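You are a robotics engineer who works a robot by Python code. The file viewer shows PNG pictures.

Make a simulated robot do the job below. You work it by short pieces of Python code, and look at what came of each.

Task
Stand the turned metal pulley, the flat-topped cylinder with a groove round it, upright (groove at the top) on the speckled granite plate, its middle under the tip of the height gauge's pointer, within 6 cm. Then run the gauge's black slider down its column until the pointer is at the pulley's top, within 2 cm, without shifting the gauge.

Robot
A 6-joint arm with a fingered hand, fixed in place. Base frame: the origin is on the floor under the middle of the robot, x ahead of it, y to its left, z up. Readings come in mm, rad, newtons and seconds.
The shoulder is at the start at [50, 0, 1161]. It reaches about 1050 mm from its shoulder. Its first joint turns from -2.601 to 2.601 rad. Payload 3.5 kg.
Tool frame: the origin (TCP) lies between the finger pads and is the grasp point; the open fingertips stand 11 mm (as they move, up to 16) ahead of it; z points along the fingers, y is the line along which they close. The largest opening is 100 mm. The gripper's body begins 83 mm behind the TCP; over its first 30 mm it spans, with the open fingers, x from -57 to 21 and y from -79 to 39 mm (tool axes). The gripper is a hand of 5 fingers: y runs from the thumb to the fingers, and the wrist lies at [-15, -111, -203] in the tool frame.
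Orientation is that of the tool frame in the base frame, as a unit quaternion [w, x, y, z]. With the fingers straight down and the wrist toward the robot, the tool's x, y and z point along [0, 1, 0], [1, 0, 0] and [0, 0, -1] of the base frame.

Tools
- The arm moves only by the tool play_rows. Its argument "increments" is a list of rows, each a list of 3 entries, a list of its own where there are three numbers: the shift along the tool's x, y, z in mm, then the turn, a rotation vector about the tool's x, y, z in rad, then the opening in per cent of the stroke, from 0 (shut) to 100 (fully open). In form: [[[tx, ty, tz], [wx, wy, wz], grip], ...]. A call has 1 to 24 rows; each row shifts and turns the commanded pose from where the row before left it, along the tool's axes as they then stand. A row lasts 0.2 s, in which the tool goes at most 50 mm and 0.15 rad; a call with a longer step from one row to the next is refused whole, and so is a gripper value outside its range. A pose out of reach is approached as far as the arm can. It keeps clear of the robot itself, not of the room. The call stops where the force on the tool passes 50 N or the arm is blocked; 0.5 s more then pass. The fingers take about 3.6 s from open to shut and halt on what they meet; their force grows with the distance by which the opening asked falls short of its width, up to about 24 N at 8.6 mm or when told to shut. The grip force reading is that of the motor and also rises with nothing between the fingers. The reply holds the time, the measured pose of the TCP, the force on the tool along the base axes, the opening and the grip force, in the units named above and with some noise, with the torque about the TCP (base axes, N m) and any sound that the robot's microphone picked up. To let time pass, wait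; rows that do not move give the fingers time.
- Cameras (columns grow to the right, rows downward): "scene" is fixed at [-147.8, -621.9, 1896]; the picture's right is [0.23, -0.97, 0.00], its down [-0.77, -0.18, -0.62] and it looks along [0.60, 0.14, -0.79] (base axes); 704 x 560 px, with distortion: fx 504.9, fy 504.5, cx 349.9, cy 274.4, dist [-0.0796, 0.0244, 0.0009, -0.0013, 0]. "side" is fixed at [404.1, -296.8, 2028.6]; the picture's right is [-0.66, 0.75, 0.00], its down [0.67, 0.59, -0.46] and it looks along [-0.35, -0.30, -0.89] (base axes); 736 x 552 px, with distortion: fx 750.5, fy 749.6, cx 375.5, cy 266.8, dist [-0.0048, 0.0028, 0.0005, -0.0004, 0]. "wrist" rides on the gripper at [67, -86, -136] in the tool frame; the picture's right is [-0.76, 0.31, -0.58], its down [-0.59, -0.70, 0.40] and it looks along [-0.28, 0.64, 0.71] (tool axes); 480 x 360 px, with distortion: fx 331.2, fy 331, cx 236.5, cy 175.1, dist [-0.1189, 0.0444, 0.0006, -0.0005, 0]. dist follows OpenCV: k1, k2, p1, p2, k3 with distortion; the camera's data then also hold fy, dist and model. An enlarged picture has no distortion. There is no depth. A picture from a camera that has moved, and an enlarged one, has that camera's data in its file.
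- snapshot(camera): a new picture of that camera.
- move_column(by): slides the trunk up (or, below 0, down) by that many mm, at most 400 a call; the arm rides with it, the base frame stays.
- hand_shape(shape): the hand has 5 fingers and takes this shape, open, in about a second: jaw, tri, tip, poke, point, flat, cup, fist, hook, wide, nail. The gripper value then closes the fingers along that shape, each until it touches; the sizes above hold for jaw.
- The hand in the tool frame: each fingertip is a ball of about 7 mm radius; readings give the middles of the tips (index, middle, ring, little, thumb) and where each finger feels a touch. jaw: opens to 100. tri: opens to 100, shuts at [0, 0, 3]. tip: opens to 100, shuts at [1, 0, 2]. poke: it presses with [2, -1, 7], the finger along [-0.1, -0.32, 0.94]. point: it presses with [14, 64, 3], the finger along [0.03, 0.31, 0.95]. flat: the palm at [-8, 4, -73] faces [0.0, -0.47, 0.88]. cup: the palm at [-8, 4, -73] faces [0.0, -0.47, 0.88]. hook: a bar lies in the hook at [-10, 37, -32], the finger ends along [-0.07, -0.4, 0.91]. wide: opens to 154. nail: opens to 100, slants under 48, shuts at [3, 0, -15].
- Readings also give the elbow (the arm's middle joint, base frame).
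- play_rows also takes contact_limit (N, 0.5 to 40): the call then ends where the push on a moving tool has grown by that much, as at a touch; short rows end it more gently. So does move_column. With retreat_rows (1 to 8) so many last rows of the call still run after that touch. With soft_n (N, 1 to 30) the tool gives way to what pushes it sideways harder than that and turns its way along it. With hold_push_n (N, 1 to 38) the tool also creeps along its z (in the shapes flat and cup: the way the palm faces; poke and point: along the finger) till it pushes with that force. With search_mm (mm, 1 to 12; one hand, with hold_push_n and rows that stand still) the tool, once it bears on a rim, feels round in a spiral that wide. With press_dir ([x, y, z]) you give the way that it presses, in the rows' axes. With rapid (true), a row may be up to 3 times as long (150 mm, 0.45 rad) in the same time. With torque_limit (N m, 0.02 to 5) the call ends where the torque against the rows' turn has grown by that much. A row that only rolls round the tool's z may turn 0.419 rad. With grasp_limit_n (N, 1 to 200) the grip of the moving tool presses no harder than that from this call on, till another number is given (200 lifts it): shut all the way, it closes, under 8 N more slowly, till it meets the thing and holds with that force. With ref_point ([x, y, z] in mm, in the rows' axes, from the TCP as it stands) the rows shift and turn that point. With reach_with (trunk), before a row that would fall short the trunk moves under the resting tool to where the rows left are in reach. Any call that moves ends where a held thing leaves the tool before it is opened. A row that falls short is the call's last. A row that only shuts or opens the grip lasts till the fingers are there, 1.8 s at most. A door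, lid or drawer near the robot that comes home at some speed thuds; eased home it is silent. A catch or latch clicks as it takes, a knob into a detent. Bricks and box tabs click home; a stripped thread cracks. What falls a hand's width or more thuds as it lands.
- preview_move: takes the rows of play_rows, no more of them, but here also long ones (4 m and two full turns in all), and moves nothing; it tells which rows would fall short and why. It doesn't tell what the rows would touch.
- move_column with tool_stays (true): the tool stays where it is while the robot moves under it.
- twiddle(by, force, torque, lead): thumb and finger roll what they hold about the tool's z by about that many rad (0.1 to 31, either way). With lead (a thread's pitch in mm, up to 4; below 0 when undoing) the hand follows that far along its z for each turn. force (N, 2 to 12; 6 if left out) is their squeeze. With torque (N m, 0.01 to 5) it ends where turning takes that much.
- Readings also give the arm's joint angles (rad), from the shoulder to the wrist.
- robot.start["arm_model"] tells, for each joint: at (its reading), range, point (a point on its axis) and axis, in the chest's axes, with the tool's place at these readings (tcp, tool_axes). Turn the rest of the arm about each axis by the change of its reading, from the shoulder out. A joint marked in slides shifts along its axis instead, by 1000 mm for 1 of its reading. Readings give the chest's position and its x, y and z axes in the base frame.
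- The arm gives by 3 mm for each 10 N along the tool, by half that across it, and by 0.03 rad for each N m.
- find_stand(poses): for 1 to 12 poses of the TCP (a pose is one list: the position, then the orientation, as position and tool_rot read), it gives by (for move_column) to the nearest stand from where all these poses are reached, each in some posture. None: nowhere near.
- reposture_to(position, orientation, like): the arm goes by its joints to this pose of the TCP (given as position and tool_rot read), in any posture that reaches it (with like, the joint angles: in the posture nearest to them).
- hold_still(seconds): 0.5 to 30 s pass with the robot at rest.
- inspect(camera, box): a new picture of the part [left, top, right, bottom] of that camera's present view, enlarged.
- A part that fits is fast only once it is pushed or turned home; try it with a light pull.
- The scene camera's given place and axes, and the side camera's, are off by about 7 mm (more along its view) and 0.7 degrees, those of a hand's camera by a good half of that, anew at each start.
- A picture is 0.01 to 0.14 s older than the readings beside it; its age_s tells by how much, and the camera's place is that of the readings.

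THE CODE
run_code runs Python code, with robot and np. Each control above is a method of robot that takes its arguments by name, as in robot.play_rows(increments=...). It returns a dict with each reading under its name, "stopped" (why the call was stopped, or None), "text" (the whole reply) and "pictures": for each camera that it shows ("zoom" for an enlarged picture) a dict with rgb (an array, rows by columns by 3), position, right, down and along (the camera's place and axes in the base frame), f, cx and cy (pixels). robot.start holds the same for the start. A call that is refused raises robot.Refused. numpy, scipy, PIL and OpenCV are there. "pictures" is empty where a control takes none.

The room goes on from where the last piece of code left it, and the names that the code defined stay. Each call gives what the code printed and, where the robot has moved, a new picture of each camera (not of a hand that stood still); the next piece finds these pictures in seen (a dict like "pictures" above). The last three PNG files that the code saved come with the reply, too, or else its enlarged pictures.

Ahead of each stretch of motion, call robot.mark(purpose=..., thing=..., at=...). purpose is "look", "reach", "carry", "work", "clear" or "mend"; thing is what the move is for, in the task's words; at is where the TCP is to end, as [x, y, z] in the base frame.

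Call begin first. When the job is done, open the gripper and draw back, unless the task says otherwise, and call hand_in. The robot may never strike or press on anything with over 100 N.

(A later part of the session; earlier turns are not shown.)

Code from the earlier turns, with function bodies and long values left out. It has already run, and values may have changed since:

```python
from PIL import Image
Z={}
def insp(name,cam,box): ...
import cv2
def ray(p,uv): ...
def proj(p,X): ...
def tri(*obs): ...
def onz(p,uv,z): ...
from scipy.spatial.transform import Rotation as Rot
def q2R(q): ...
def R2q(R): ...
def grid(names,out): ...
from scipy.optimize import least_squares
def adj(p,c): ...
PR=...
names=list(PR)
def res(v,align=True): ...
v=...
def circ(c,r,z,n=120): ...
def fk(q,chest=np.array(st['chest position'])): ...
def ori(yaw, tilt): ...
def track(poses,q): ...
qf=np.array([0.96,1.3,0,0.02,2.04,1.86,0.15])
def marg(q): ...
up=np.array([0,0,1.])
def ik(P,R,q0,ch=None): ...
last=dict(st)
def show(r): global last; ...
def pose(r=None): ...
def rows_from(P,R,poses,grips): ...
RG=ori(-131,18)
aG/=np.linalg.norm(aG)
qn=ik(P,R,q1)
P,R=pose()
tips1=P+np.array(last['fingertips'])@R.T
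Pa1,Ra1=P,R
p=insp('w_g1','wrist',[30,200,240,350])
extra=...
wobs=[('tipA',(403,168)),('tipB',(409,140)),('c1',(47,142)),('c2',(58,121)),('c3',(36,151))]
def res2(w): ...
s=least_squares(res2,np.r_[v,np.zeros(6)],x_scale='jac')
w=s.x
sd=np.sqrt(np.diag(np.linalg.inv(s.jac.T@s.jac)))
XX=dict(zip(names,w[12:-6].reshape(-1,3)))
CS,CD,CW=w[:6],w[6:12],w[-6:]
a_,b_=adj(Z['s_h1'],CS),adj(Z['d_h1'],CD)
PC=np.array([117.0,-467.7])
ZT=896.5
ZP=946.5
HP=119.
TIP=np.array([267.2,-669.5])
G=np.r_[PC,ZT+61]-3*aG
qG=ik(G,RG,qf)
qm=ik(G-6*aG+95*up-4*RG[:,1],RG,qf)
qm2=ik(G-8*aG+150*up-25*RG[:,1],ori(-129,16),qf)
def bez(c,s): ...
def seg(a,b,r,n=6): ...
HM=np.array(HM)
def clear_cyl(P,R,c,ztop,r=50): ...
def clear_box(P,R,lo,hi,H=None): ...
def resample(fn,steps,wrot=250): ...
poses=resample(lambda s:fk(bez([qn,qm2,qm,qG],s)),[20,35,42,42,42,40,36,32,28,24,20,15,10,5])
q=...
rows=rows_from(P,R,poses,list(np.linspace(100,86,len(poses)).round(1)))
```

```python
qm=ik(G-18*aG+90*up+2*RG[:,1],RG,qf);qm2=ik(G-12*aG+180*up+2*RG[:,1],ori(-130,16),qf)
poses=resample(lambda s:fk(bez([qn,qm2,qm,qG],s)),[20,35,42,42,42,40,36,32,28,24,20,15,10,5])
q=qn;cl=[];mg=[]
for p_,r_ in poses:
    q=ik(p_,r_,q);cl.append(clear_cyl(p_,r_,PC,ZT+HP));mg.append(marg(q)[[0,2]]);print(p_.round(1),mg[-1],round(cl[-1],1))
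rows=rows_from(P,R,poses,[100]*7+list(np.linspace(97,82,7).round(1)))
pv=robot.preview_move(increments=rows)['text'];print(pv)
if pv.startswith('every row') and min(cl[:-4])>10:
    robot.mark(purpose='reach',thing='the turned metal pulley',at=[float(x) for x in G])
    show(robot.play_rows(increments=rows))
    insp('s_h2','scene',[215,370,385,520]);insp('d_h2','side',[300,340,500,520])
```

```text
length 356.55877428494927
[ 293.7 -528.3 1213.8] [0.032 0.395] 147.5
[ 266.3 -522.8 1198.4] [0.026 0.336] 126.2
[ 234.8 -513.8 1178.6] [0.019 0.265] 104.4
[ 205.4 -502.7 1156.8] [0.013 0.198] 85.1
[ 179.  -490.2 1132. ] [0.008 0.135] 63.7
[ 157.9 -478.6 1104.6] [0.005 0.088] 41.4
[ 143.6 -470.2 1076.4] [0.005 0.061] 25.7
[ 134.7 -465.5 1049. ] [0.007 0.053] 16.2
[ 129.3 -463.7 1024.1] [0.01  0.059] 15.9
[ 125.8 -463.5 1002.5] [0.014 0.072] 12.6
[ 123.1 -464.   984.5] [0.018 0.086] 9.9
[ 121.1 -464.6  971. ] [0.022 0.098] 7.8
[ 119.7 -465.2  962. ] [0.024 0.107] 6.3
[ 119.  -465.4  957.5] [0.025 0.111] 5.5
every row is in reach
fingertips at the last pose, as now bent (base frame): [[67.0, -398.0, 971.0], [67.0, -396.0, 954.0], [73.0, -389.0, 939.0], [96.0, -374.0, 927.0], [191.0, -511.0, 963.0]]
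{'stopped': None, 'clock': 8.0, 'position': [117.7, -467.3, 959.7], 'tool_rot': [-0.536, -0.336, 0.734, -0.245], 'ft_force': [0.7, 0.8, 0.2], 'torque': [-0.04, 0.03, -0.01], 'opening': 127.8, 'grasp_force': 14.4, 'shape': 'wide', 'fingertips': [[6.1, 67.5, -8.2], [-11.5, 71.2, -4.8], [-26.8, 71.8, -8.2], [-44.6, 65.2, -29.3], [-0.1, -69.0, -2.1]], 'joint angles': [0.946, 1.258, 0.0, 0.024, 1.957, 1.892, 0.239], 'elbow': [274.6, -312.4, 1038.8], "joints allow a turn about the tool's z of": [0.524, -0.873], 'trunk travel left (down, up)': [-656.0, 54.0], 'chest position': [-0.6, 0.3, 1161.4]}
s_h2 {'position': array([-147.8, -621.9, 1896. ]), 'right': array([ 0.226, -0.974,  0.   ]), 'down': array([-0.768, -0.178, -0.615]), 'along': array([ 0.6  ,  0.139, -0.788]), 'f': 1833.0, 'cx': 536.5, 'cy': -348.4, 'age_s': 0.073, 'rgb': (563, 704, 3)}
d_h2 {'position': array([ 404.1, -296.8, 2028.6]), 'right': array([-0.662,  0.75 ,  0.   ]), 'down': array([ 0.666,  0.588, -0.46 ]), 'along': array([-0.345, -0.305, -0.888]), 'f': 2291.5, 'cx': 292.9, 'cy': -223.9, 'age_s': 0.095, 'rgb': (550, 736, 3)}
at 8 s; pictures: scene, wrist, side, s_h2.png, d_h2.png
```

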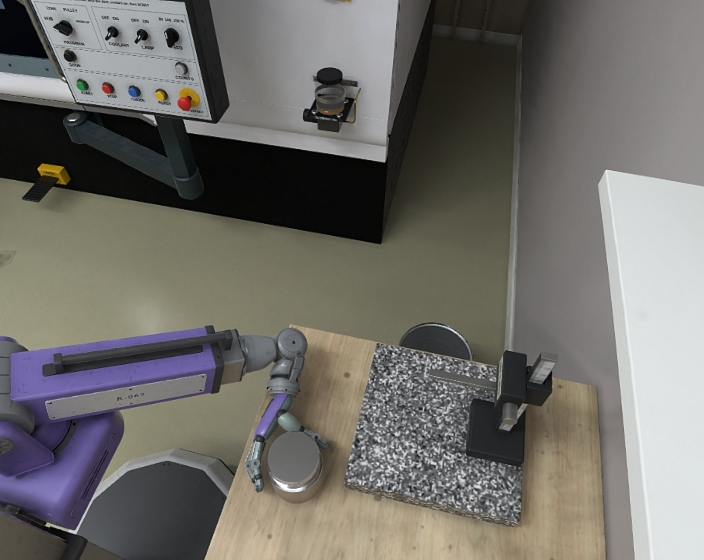

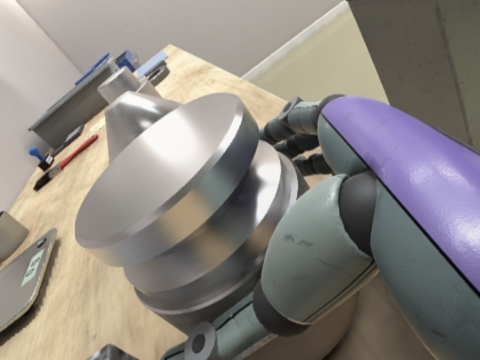

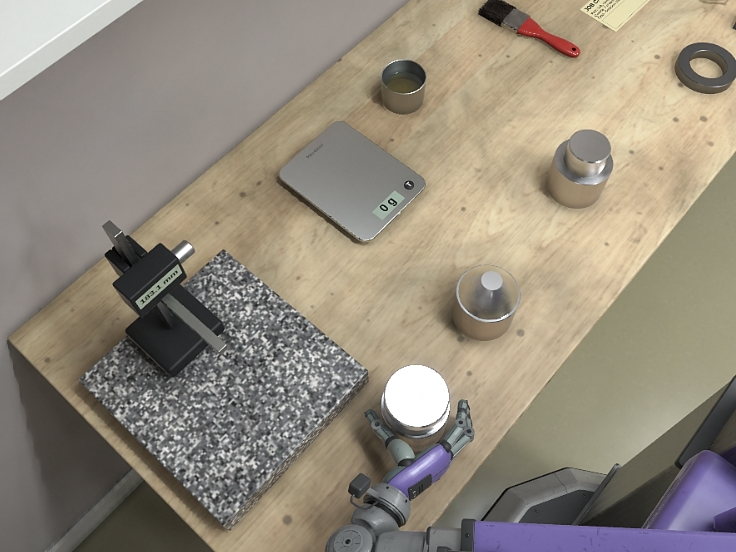

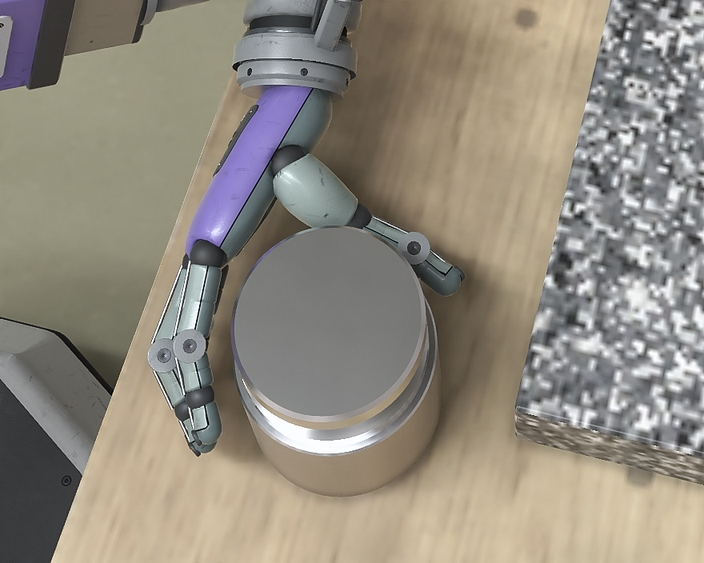

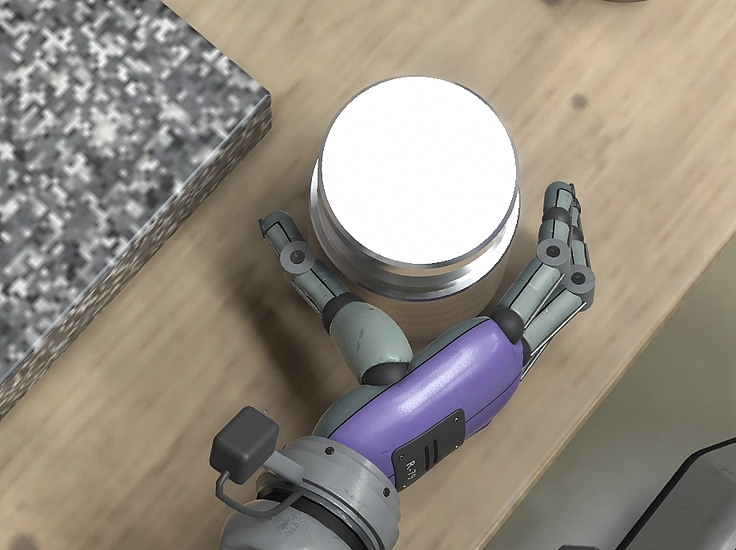

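```python
show(robot.play_rows(increments=[[[0,0,0],[0,0,0],0]]))
insp('s_h3','scene',[215,370,385,520]);insp('d_h3','side',[300,340,500,520])
```

```text
{'stopped': None, 'clock': 10.2, 'position': [115.9, -465.4, 958.4], 'tool_rot': [-0.537, -0.336, 0.734, -0.245], 'ft_force': [-3.4, 4.9, -0.3], 'mean force': [-1.01, 1.71, 0.12], 'torque': [0.0, 0.14, 0.13], 'opening': 95.7, 'grasp_force': 24.1, 'shape': 'wide', 'fingertips': [[6.1, 53.1, -0.4], [-11.3, 51.3, 4.0], [-26.6, 49.6, -0.3], [-43.2, 46.4, -16.4], [0.1, -58.6, 3.0]], 'touch': [[6.2, 43.8, -16.1], [-10.4, 46.2, 3.5], [-27.3, 46.2, 0.8], None, [-0.8, -53.2, 0.6]], 'joint angles': [0.946, 1.257, 0.0, 0.023, 1.955, 1.892, 0.239], 'elbow': [275.9, -311.2, 1037.1], "joints allow a turn about the tool's z of": [0.524, -0.873], 'trunk travel left (down, up)': [-656.0, 54.0], 'chest position': [-1.0, 0.7, 1160.9]}
s_h3 {'position': array([-147.8, -621.9, 1896. ]), 'right': array([ 0.226, -0.974,  0.   ]), 'down': array([-0.768, -0.178, -0.615]), 'along': array([ 0.6  ,  0.139, -0.788]), 'f': 1833.0, 'cx': 536.5, 'cy': -348.4, 'age_s': 0.102, 'rgb': (563, 704, 3)}
d_h3 {'position': array([ 404.1, -296.8, 2028.6]), 'right': array([-0.662,  0.75 ,  0.   ]), 'down': array([ 0.666,  0.588, -0.46 ]), 'along': array([-0.345, -0.305, -0.888]), 'f': 2291.5, 'cx': 292.9, 'cy': -223.9, 'age_s': 0.091, 'rgb': (550, 736, 3)}
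at 10 s; pictures: scene, wrist, side, s_h3.png, d_h3.png
```

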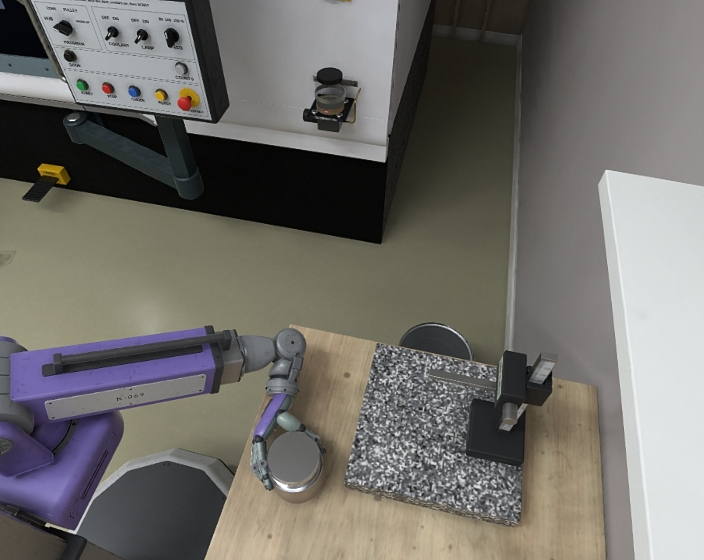

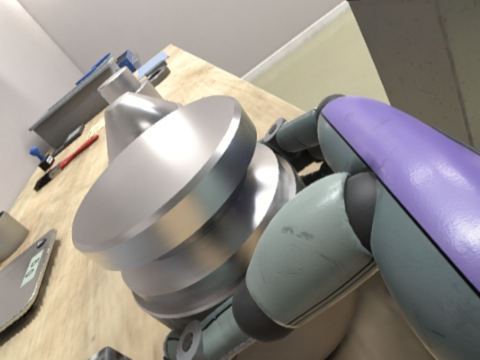

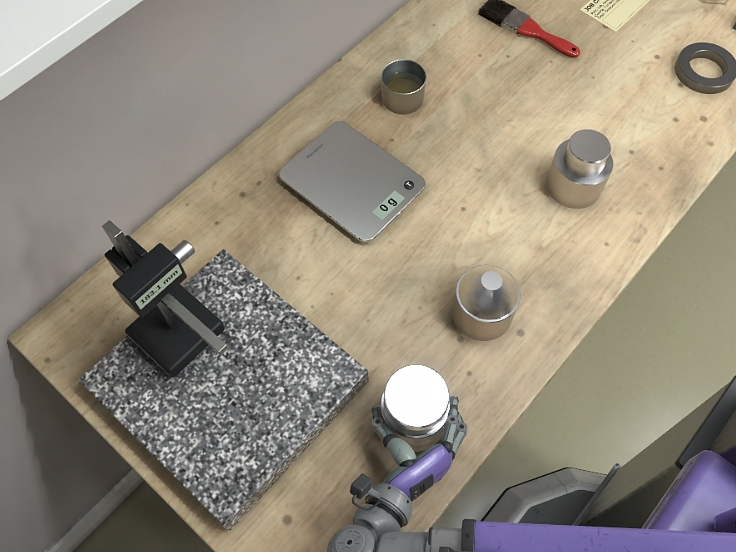

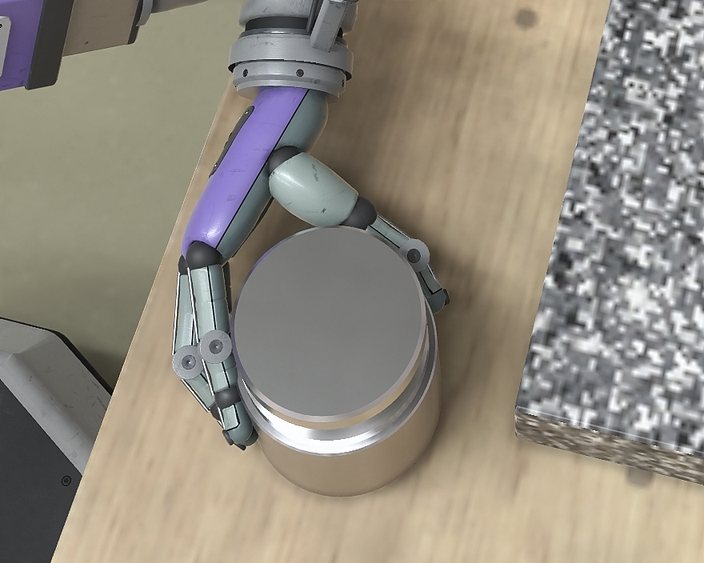

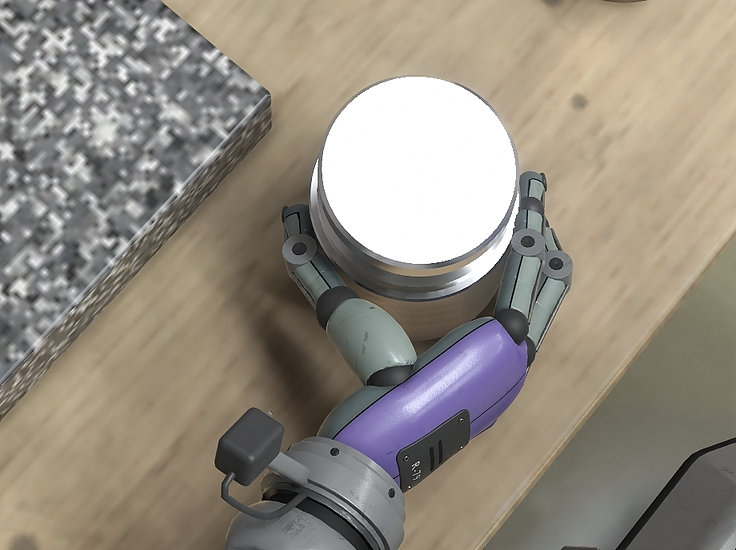

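```python
Wg=seen['wrist'];Pg,Rg_=pose()
PL=np.r_[TIP,ZP+61]-3*aG
robot.mark(purpose='carry',thing='the turned metal pulley',at=[float(x) for x in PL])
cmdP,cmdR=G.copy(),RG.copy()
def go(poses,grips,**kw):
    global cmdP,cmdR
    r=show(robot.play_rows(increments=rows_from(cmdP,cmdR,poses,grips),**kw))
    if r['stopped'] is None: cmdP,cmdR=poses[-1]
    else: cmdP,cmdR=pose(r)
    return r
go([(G+h*up,RG) for h in(2,6,12,18,22)],0)
insp('s_h4','scene',[215,370,385,520]);insp('d_h4','side',[300,340,500,520])
```

```text
{'stopped': None, 'clock': 11.7, 'position': [119.4, -466.5, 981.6], 'tool_rot': [-0.538, -0.336, 0.734, -0.244], 'ft_force': [0.5, 1.3, -16.1], 'torque': [-0.05, 0.18, 0.03], 'opening': 95.0, 'grasp_force': 23.8, 'shape': 'wide', 'fingertips': [[5.5, 47.1, 1.7], [-12.6, 51.1, 4.1], [-28.3, 50.4, 0.1], [-42.6, 44.0, -16.0], [-10.6, -58.0, 1.5]], 'touch': [[6.5, 39.6, -10.4], [-12.5, 45.9, 3.6], [-27.6, 44.4, 0.8], [-42.9, 40.2, -12.9], [-11.3, -52.4, 0.2]], 'joint angles': [0.942, 1.304, 0.0, 0.019, 1.941, 1.915, 0.195], 'elbow': [279.6, -312.4, 1055.8], "joints allow a turn about the tool's z of": [0.524, -0.698], 'trunk travel left (down, up)': [-656.0, 54.0], 'chest position': [-0.0, -0.6, 1160.8]}
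s_h4 {'position': array([-147.8, -621.9, 1896. ]), 'right': array([ 0.226, -0.974,  0.   ]), 'down': array([-0.768, -0.178, -0.615]), 'along': array([ 0.6  ,  0.139, -0.788]), 'f': 1833.0, 'cx': 536.5, 'cy': -348.4, 'age_s': 0.099, 'rgb': (563, 704, 3)}
d_h4 {'position': array([ 404.1, -296.8, 2028.6]), 'right': array([-0.662,  0.75 ,  0.   ]), 'down': array([ 0.666,  0.588, -0.46 ]), 'along': array([-0.345, -0.305, -0.888]), 'f': 2291.5, 'cx': 292.9, 'cy': -223.9, 'age_s': 0.088, 'rgb': (550, 736, 3)}
at 12 s; pictures: scene, wrist, side, s_h4.png, d_h4.png
```

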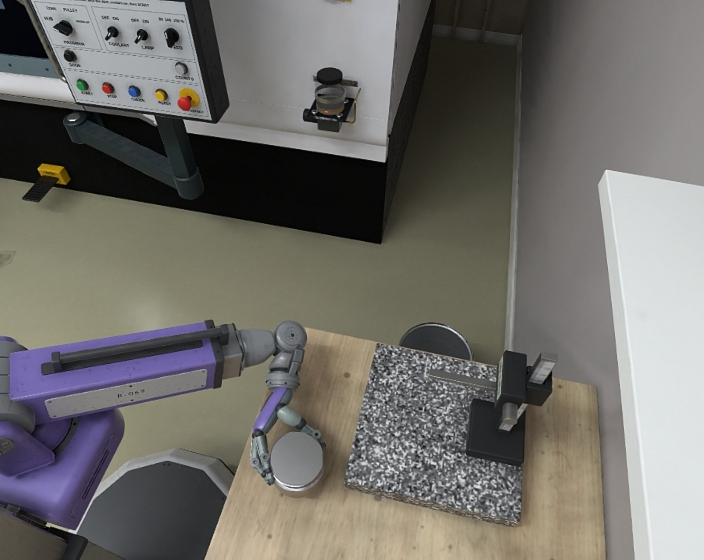

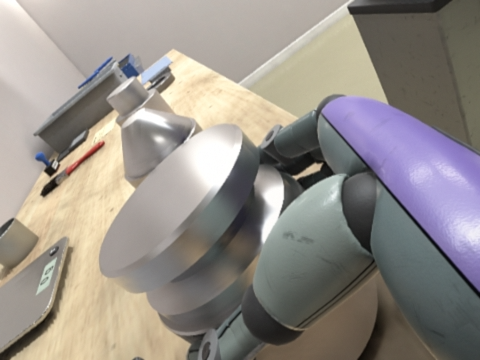

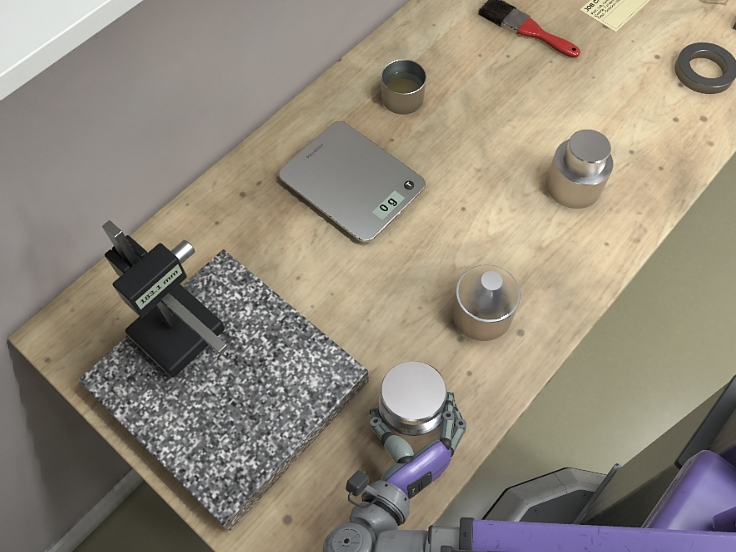

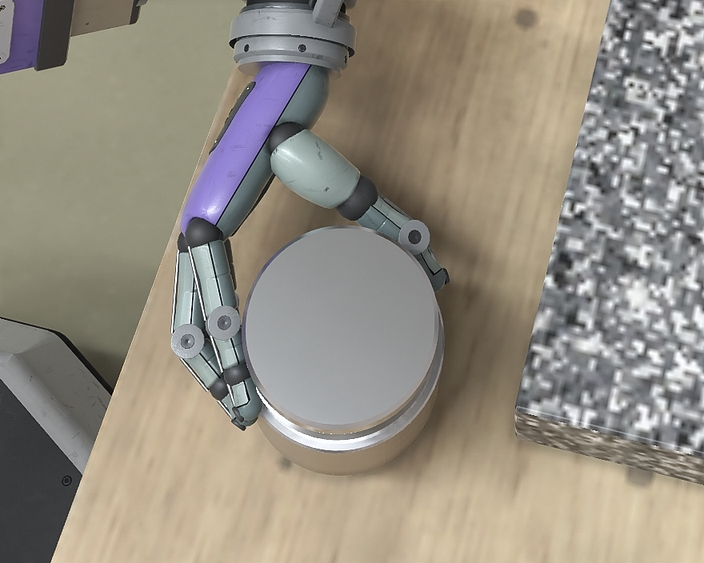

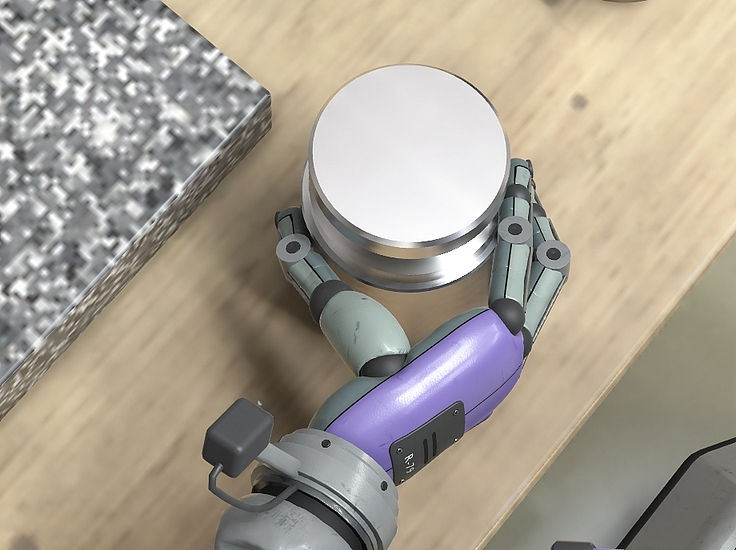

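```python
from scipy.ndimage import map_coordinates,gaussian_filter
def ring3(T,n,r,d,N=180):
    e1=np.cross(n,[0,1,0]);e1/=np.linalg.norm(e1);e2=np.cross(n,e1);a=np.linspace(0,2*np.pi,N,endpoint=False)
    return T-d*n+r*(np.outer(np.cos(a),e1)+np.outer(np.sin(a),e2))
def nvec(a,b): n=np.array([a,b,1.]);return n/np.linalg.norm(n)
def ringres(p,uv,T,n,r,d):
    o,dd=ray(p,uv);c=T-d*n;X=o+dd*((c-o)@n)/(dd@n);return np.linalg.norm(X-c)-r
def fitp(obs,x0,prof):
    def f(x): return [ringres(p,uv,x[:3],nvec(*x[3:5]),*prof[k]) for p,k,uvs in obs for uv in uvs]
    s=least_squares(f,x0,x_scale=[1,1,1,.01,.01]);return s.x,np.std(s.fun)
# profile from the resting pulley
a_,b_=adj(Z['s_p'],CS),adj(Z['d_p'],CD)
obs0=[(a_,'top',[(352,90),(198,245),(490,215),(335,384)]),(b_,'top',[(372,72),(211,225),(541,230),(380,390)]),
      (a_,'sh',[(345,435),(507,270)]),(b_,'sh',[(378,445),(196,270)]),(a_,'bot',[(362,496)]),(b_,'bot',[(365,508)])]
def f(x):
    prof={'top':(x[3],2),'sh':(x[4],x[5]),'bot':(x[4],x[6])}
    return [ringres(p,uv,x[:3],up,*prof[k]) for p,k,uvs in obs0 for uv in uvs]
s=least_squares(f,[117,-467,1014,46.5,50,40,118]);x=s.x;print(x,np.std(s.fun))
prof={'top':(x[3],2),'sh':(x[4],x[5]),'bot':(x[4],x[6])};T0=x[:3].copy()
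def overlay(ps,x):
    for nm,p in ps:
        im=cv2.resize(p['rgb'],None,fx=1.6,fy=1.6,interpolation=cv2.INTER_CUBIC)
        for k,col in zip(prof,[(255,0,0),(255,0,255),(0,255,255)]):
            for u in proj(p,ring3(x[:3],nvec(*x[3:5]),*prof[k],N=90)): cv2.circle(im,(int(u[0]*1.6+.8),int(u[1]*1.6+.8)),1,col,-1)
        Image.fromarray(im).save('o_'+nm+'.png')
a_,b_=adj(Z['s_h4'],CS),adj(Z['d_h4'],CD)
obs=[(a_,'top',[(350,226),(243,335),(444,322),(338,430)]),(b_,'top',[(408,64),(308,155),(513,158),(410,248)]),(a_,'sh',[(342,452)]),(b_,'sh',[(408,293),(301,198)]),(a_,'bot',[(342,474)])]
x1,e=fitp(obs,[110,-475,1030,0,0],prof);n=nvec(*x1[3:5]);print(x1,e,np.degrees(np.arccos(n[2])),'lowest',ring3(x1[:3],n,*prof['bot'])[:,2].min(),'rest',T0[2]-prof['bot'][1])
overlay([('a',a_),('b',b_),('w',seen['wrist'])],x1)
```

```text
[ 117.358 -467.837 1014.917   46.237   50.176   44.184  118.053] 0.16840405502971473
[ 115.362 -475.58  1019.596   -0.098   -0.112] 0.716664304544944 8.465734335045727 lowest 895.4419859021339 rest 896.8634098704832
at 12 s; pictures: o_a.png, o_b.png, o_w.png
```

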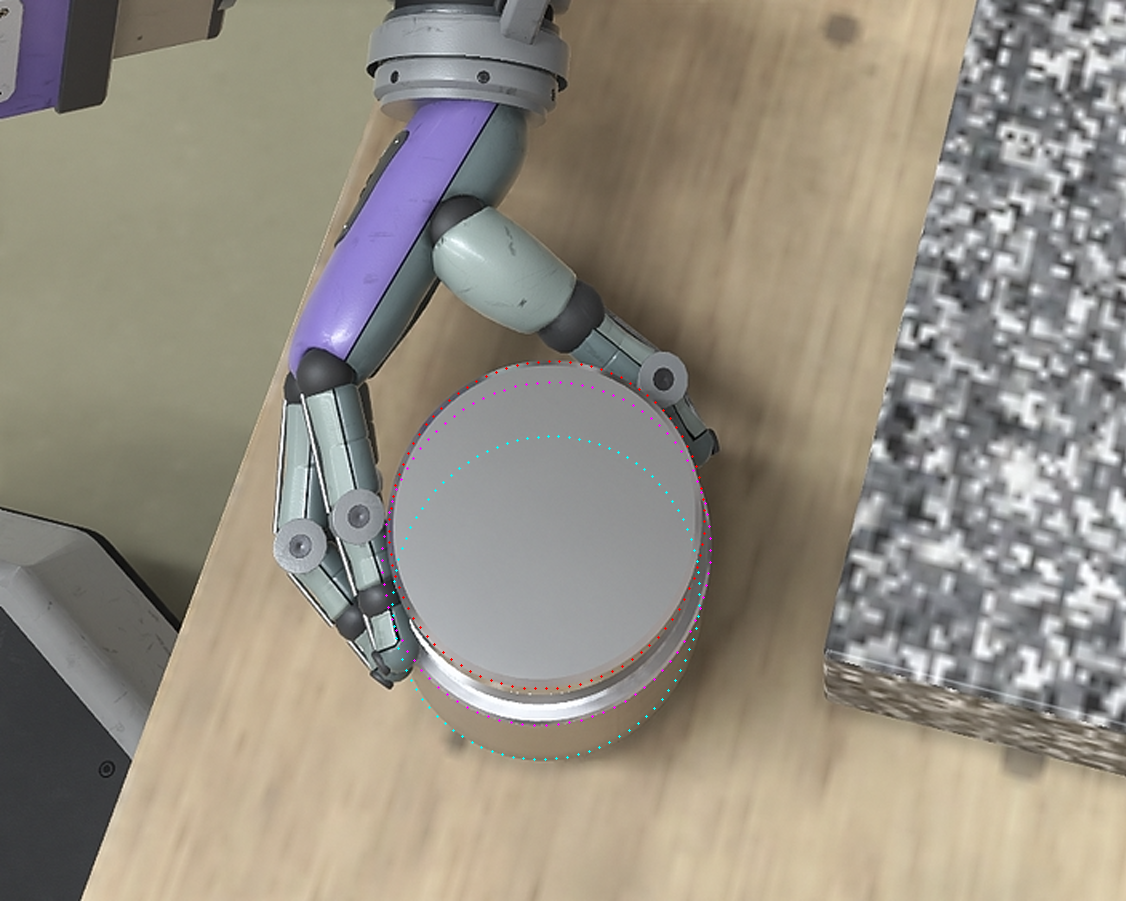

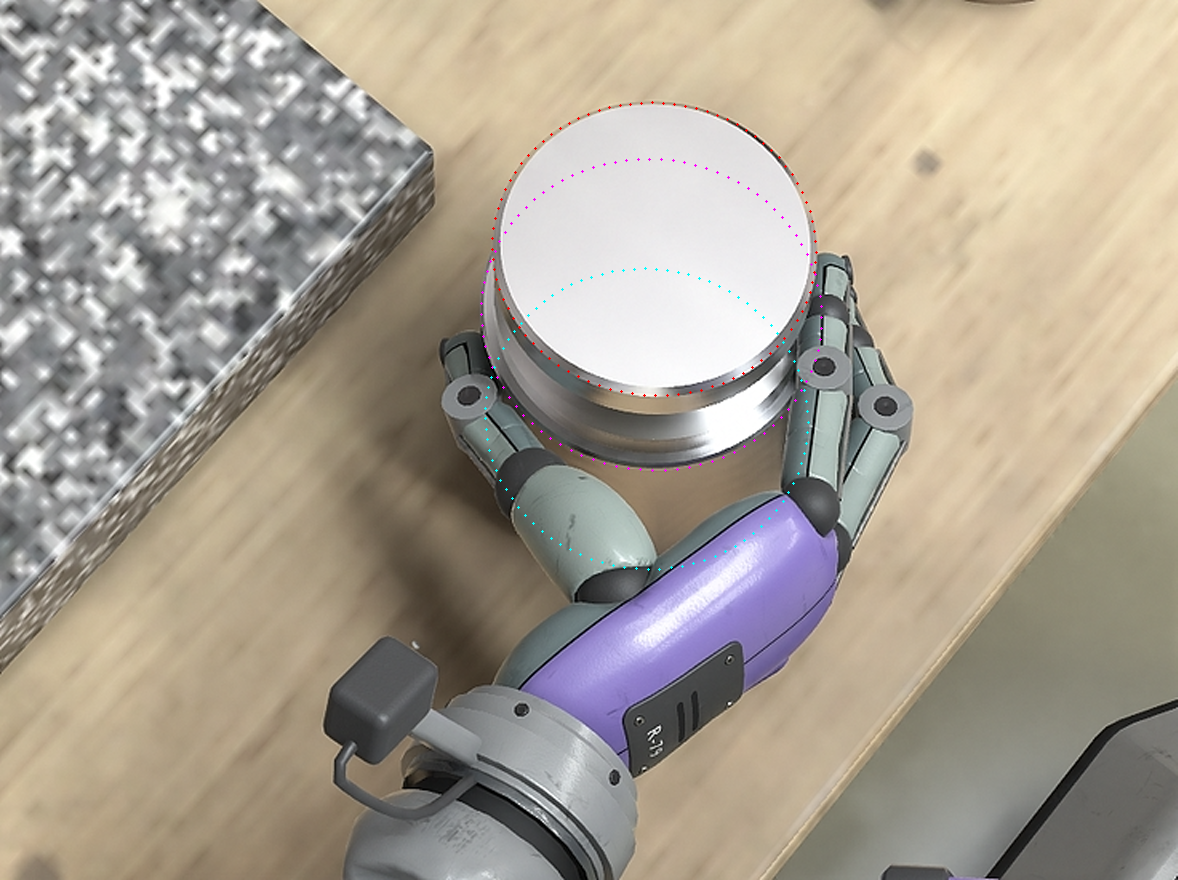

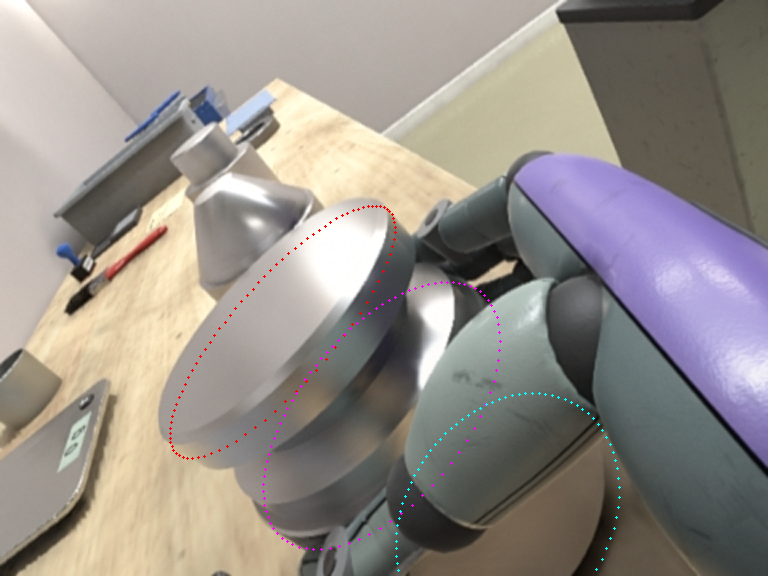

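```python
def inpul(X,T,n):
    d=X-T;h=d@n;rad=d-h*n;return round(118+h,1),round(np.linalg.norm(rad),1),round(np.degrees(np.arctan2(rad@RG[:,1],rad@aG)))
t_before=[[6.2,43.8,-16.1],[-10.4,46.2,3.5],[-27.3,46.2,0.8],None,[-0.8,-53.2,0.6]]
f_before=[[6.1,53.1,-0.4],[-11.3,51.3,4.0],[-26.6,49.6,-0.3],[-43.2,46.4,-16.4],[0.1,-58.6,3.0]]
P,R=pose()
for i in range(5):
    print(i,'before',None if t_before[i] is None else inpul(Pg+Rg_@t_before[i],T0,up),inpul(Pg+Rg_@f_before[i],T0,up),'now',inpul(P+R@last['touch'][i],x1[:3],n),inpul(P+R@last['fingertips'][i],x1[:3],n))
r=robot.snapshot(camera='wrist');print(r['text'])
insp('w_p4','wrist',[80,100,400,355])
Image.fromarray(cv2.resize(Wg['rgb'],None,fx=2.5,fy=2.5,interpolation=cv2.INTER_CUBIC)).save('wg.png')
insp('s_h5','scene',[240,405,345,510])
```

```text
0 before (np.float64(72.3), np.float64(48.6), 107) (np.float64(67.5), np.float64(55.8), 89) now (np.float64(87.3), np.float64(44.5), 107) (np.float64(84.4), np.float64(50.0), 91)
1 before (np.float64(50.6), np.float64(48.9), 91) (np.float64(49.6), np.float64(54.0), 90) now (np.float64(66.3), np.float64(49.0), 93) (np.float64(66.2), np.float64(54.1), 92)
2 before (np.float64(35.3), np.float64(49.6), 100) (np.float64(36.3), np.float64(53.1), 100) now (np.float64(51.8), np.float64(48.0), 99) (np.float64(51.3), np.float64(54.1), 99)
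3 before None (np.float64(25.3), np.float64(57.4), 121) now (np.float64(38.9), np.float64(49.2), 118) (np.float64(39.7), np.float64(54.0), 119)
4 before (np.float64(60.5), np.float64(50.5), -91) (np.float64(60.6), np.float64(55.9), -88) now (np.float64(67.6), np.float64(49.7), -96) (np.float64(68.1), np.float64(55.1), -94)
taken
w_p4 {'position': array([ 256.9, -440.1, 1084.4]), 'right': array([ 0.278,  0.791, -0.546]), 'down': array([ 0.397, -0.612, -0.685]), 'along': array([-0.875, -0.026, -0.483]), 'f': 442.3, 'cx': 234.5, 'cy': 103.9, 'age_s': 0.09, 'rgb': (358, 480, 3)}
s_h5 {'position': array([-147.8, -621.9, 1896. ]), 'right': array([ 0.226, -0.974,  0.   ]), 'down': array([-0.768, -0.178, -0.615]), 'along': array([ 0.6  ,  0.139, -0.788]), 'f': 2612.8, 'cx': 653.7, 'cy': -679.8, 'age_s': 0.099, 'rgb': (563, 704, 3)}
at 12 s; pictures: w_p4.png, wg.png, s_h5.png
```

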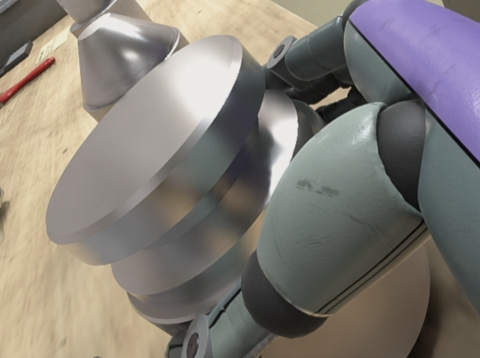

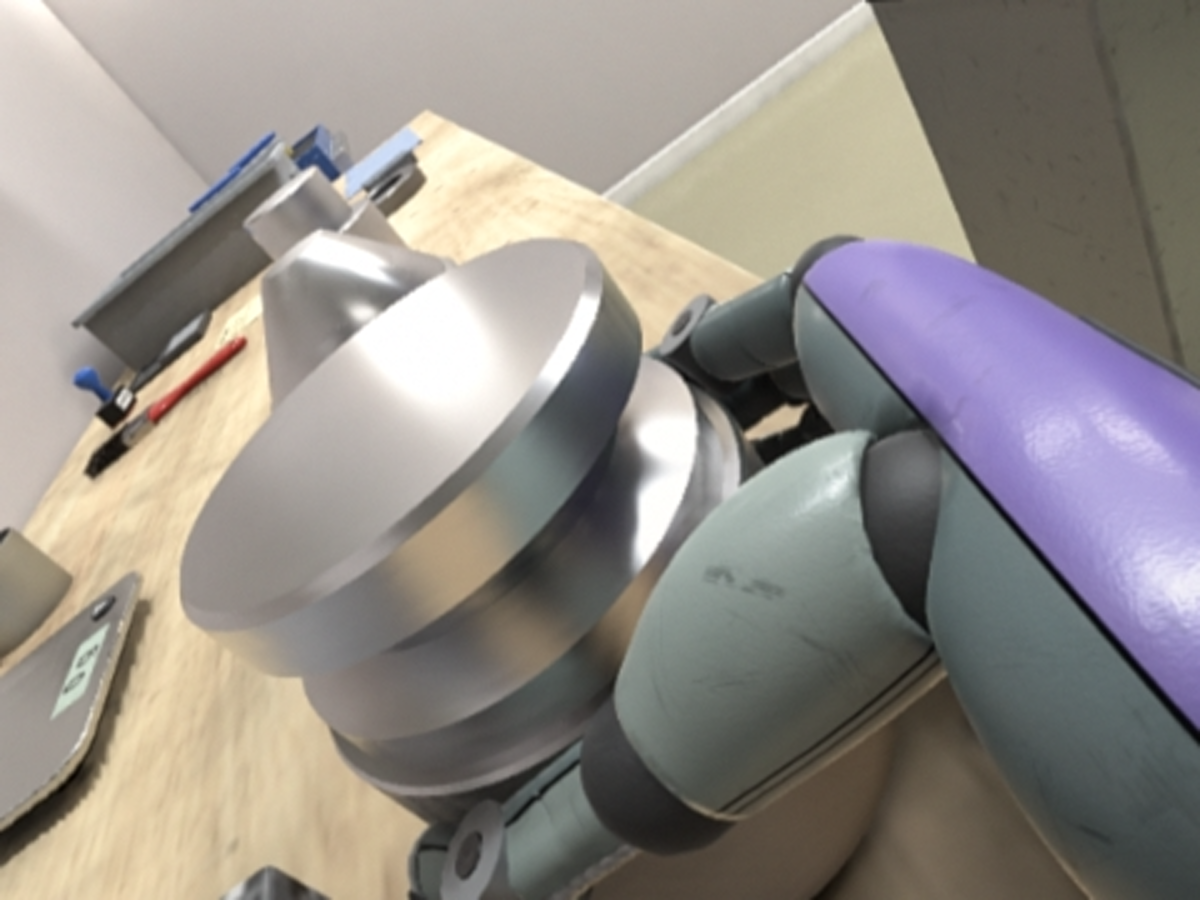

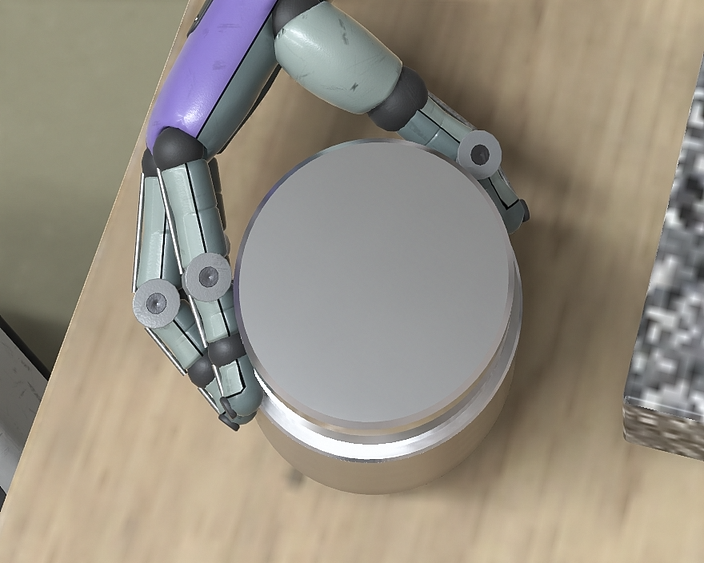

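```python
def wadj(p,Rt):
    M=Rt@Ra1.T;return adj(p,np.r_[M@CW[:3],M@CW[3:]])
wp=wadj(Wg,Rg_)
def U(l):return [((a-.75)/2.5,(b-.75)/2.5) for a,b in l]
ob={'top':U([(183,600),(235,631),(320,614),(450,528),(535,440),(603,295)]),
    'f1':U([(290,677),(380,657),(470,606),(570,497),(641,345)]),
    'f2':U([(306,695),(370,739),(450,724),(560,655),(650,548),(697,430)]),
    'sh':U([(335,745),(420,794),(500,778),(740,465)])}
def f(x):
    p=adj(wp,x[:6]);pr={'top':prof['top'],'sh':prof['sh'],'f1':(46.2,x[6]),'f2':(x[7],x[8])}
    r=list(x[:3]/2)+list(x[3:6]/0.006)
    for k,uvs in ob.items():
        c=proj(p,ring3(T0,up,*pr[k],N=4000))
        r+=[np.linalg.norm(c-np.array(u),axis=1).min()/1.0 for u in uvs]
    return r
s=least_squares(f,[0,0,0,0,0,0,12,46,33],x_scale=[1,1,1,.005,.005,.005,1,1,1],diff_step=None);x=s.x;print(x,np.abs(s.fun).max())
p=adj(wp,x[:6]);im=cv2.resize(Wg['rgb'],None,fx=2.5,fy=2.5,interpolation=cv2.INTER_CUBIC)
for rd,col in zip([prof['top'],prof['sh'],(46.2,x[6]),(x[7],x[8]),(36,(x[6]+x[8])/2)],[(255,0,0),(255,0,255),(0,255,0),(0,0,255),(255,255,0)]):
    for u in proj(p,ring3(T0,up,*rd,N=120)): cv2.circle(im,(int(u[0]*2.5+1.2),int(u[1]*2.5+1.2)),1,col,-1)
Image.fromarray(im).save('o_wg.png')
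for tilt in(0,4):
    for yaw in(-126,-128,-131):
        R_=ori(yaw,tilt);print(tilt,yaw,[marg(ik(np.array([126.5,-463,z]),R_,qf))[[0,2]] for z in(997,1040,1085)])
```

```text
[ 2.814  0.331  3.282  0.01  -0.013 -0.    13.709 46.77  30.969] 2.2354729488792686
0 -126 [array([0.016, 0.094]), array([0.002, 0.083]), array([-0.008,  0.075])]
0 -128 [array([0.024, 0.064]), array([0.01 , 0.053]), array([-0.001,  0.044])]
0 -131 [array([0.035, 0.021]), array([0.021, 0.009]), array([ 0.011, -0.   ])]
4 -126 [array([0.011, 0.108]), array([-0.002,  0.094]), array([-0.011,  0.081])]
4 -128 [array([0.019, 0.079]), array([0.006, 0.064]), array([-0.003,  0.05 ])]
4 -131 [array([0.03 , 0.035]), array([0.017, 0.019]), array([0.008, 0.006])]
at 12 s; pictures: o_wg.png
```

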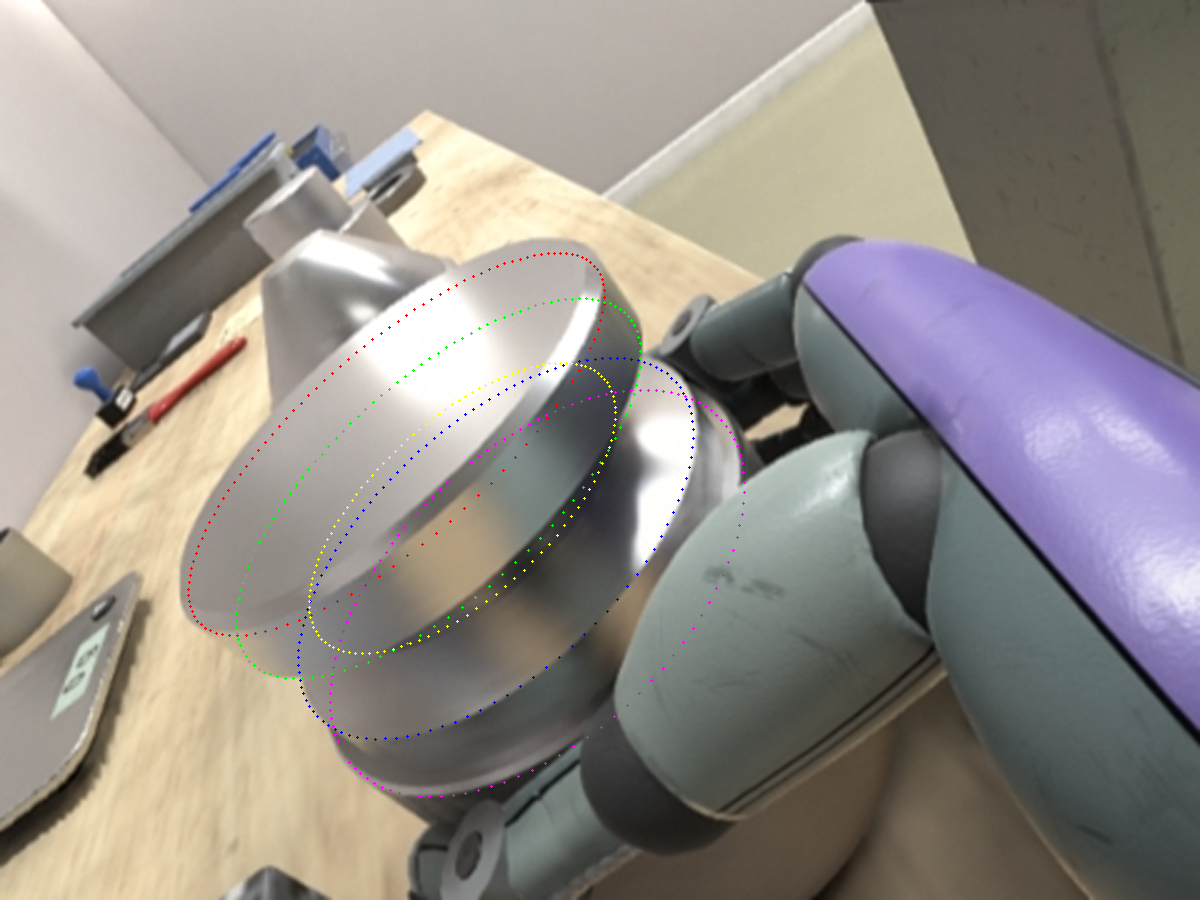

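```python
robot.mark(purpose='mend',thing='the turned metal pulley',at=[float(x) for x in G+8*up])
go([(G+h*up,RG) for h in(19,15,11,8,8)],[0,0,0,0,80])
insp('s_h6','scene',[215,370,385,520]);insp('d_h6','side',[300,340,500,520])
```

```text
{'stopped': None, 'clock': 14.3, 'position': [117.5, -464.7, 967.8], 'tool_rot': [-0.536, -0.335, 0.735, -0.246], 'ft_force': [0.1, 0.2, 0.2], 'torque': [-0.01, 0.01, 0.03], 'opening': 123.3, 'grasp_force': 0.1, 'shape': 'wide', 'fingertips': [[6.7, 67.3, -6.5], [-11.6, 68.1, -2.8], [-26.8, 69.5, -6.5], [-43.7, 64.7, -29.9], [0.5, -69.0, -2.7]], 'joint angles': [0.944, 1.276, 0.0, 0.021, 1.951, 1.901, 0.223], 'elbow': [276.7, -310.8, 1045.3], "joints allow a turn about the tool's z of": [0.524, -0.698], 'trunk travel left (down, up)': [-656.0, 54.0], 'chest position': [-0.1, -0.0, 1160.3]}
s_h6 {'position': array([-147.8, -621.9, 1896. ]), 'right': array([ 0.226, -0.974,  0.   ]), 'down': array([-0.768, -0.178, -0.615]), 'along': array([ 0.6  ,  0.139, -0.788]), 'f': 1833.0, 'cx': 536.5, 'cy': -348.4, 'age_s': 0.093, 'rgb': (563, 704, 3)}
d_h6 {'position': array([ 404.1, -296.8, 2028.6]), 'right': array([-0.662,  0.75 ,  0.   ]), 'down': array([ 0.666,  0.588, -0.46 ]), 'along': array([-0.345, -0.305, -0.888]), 'f': 2291.5, 'cx': 292.9, 'cy': -223.9, 'age_s': 0.082, 'rgb': (550, 736, 3)}
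at 14 s; pictures: scene, wrist, side, s_h6.png, d_h6.png
```

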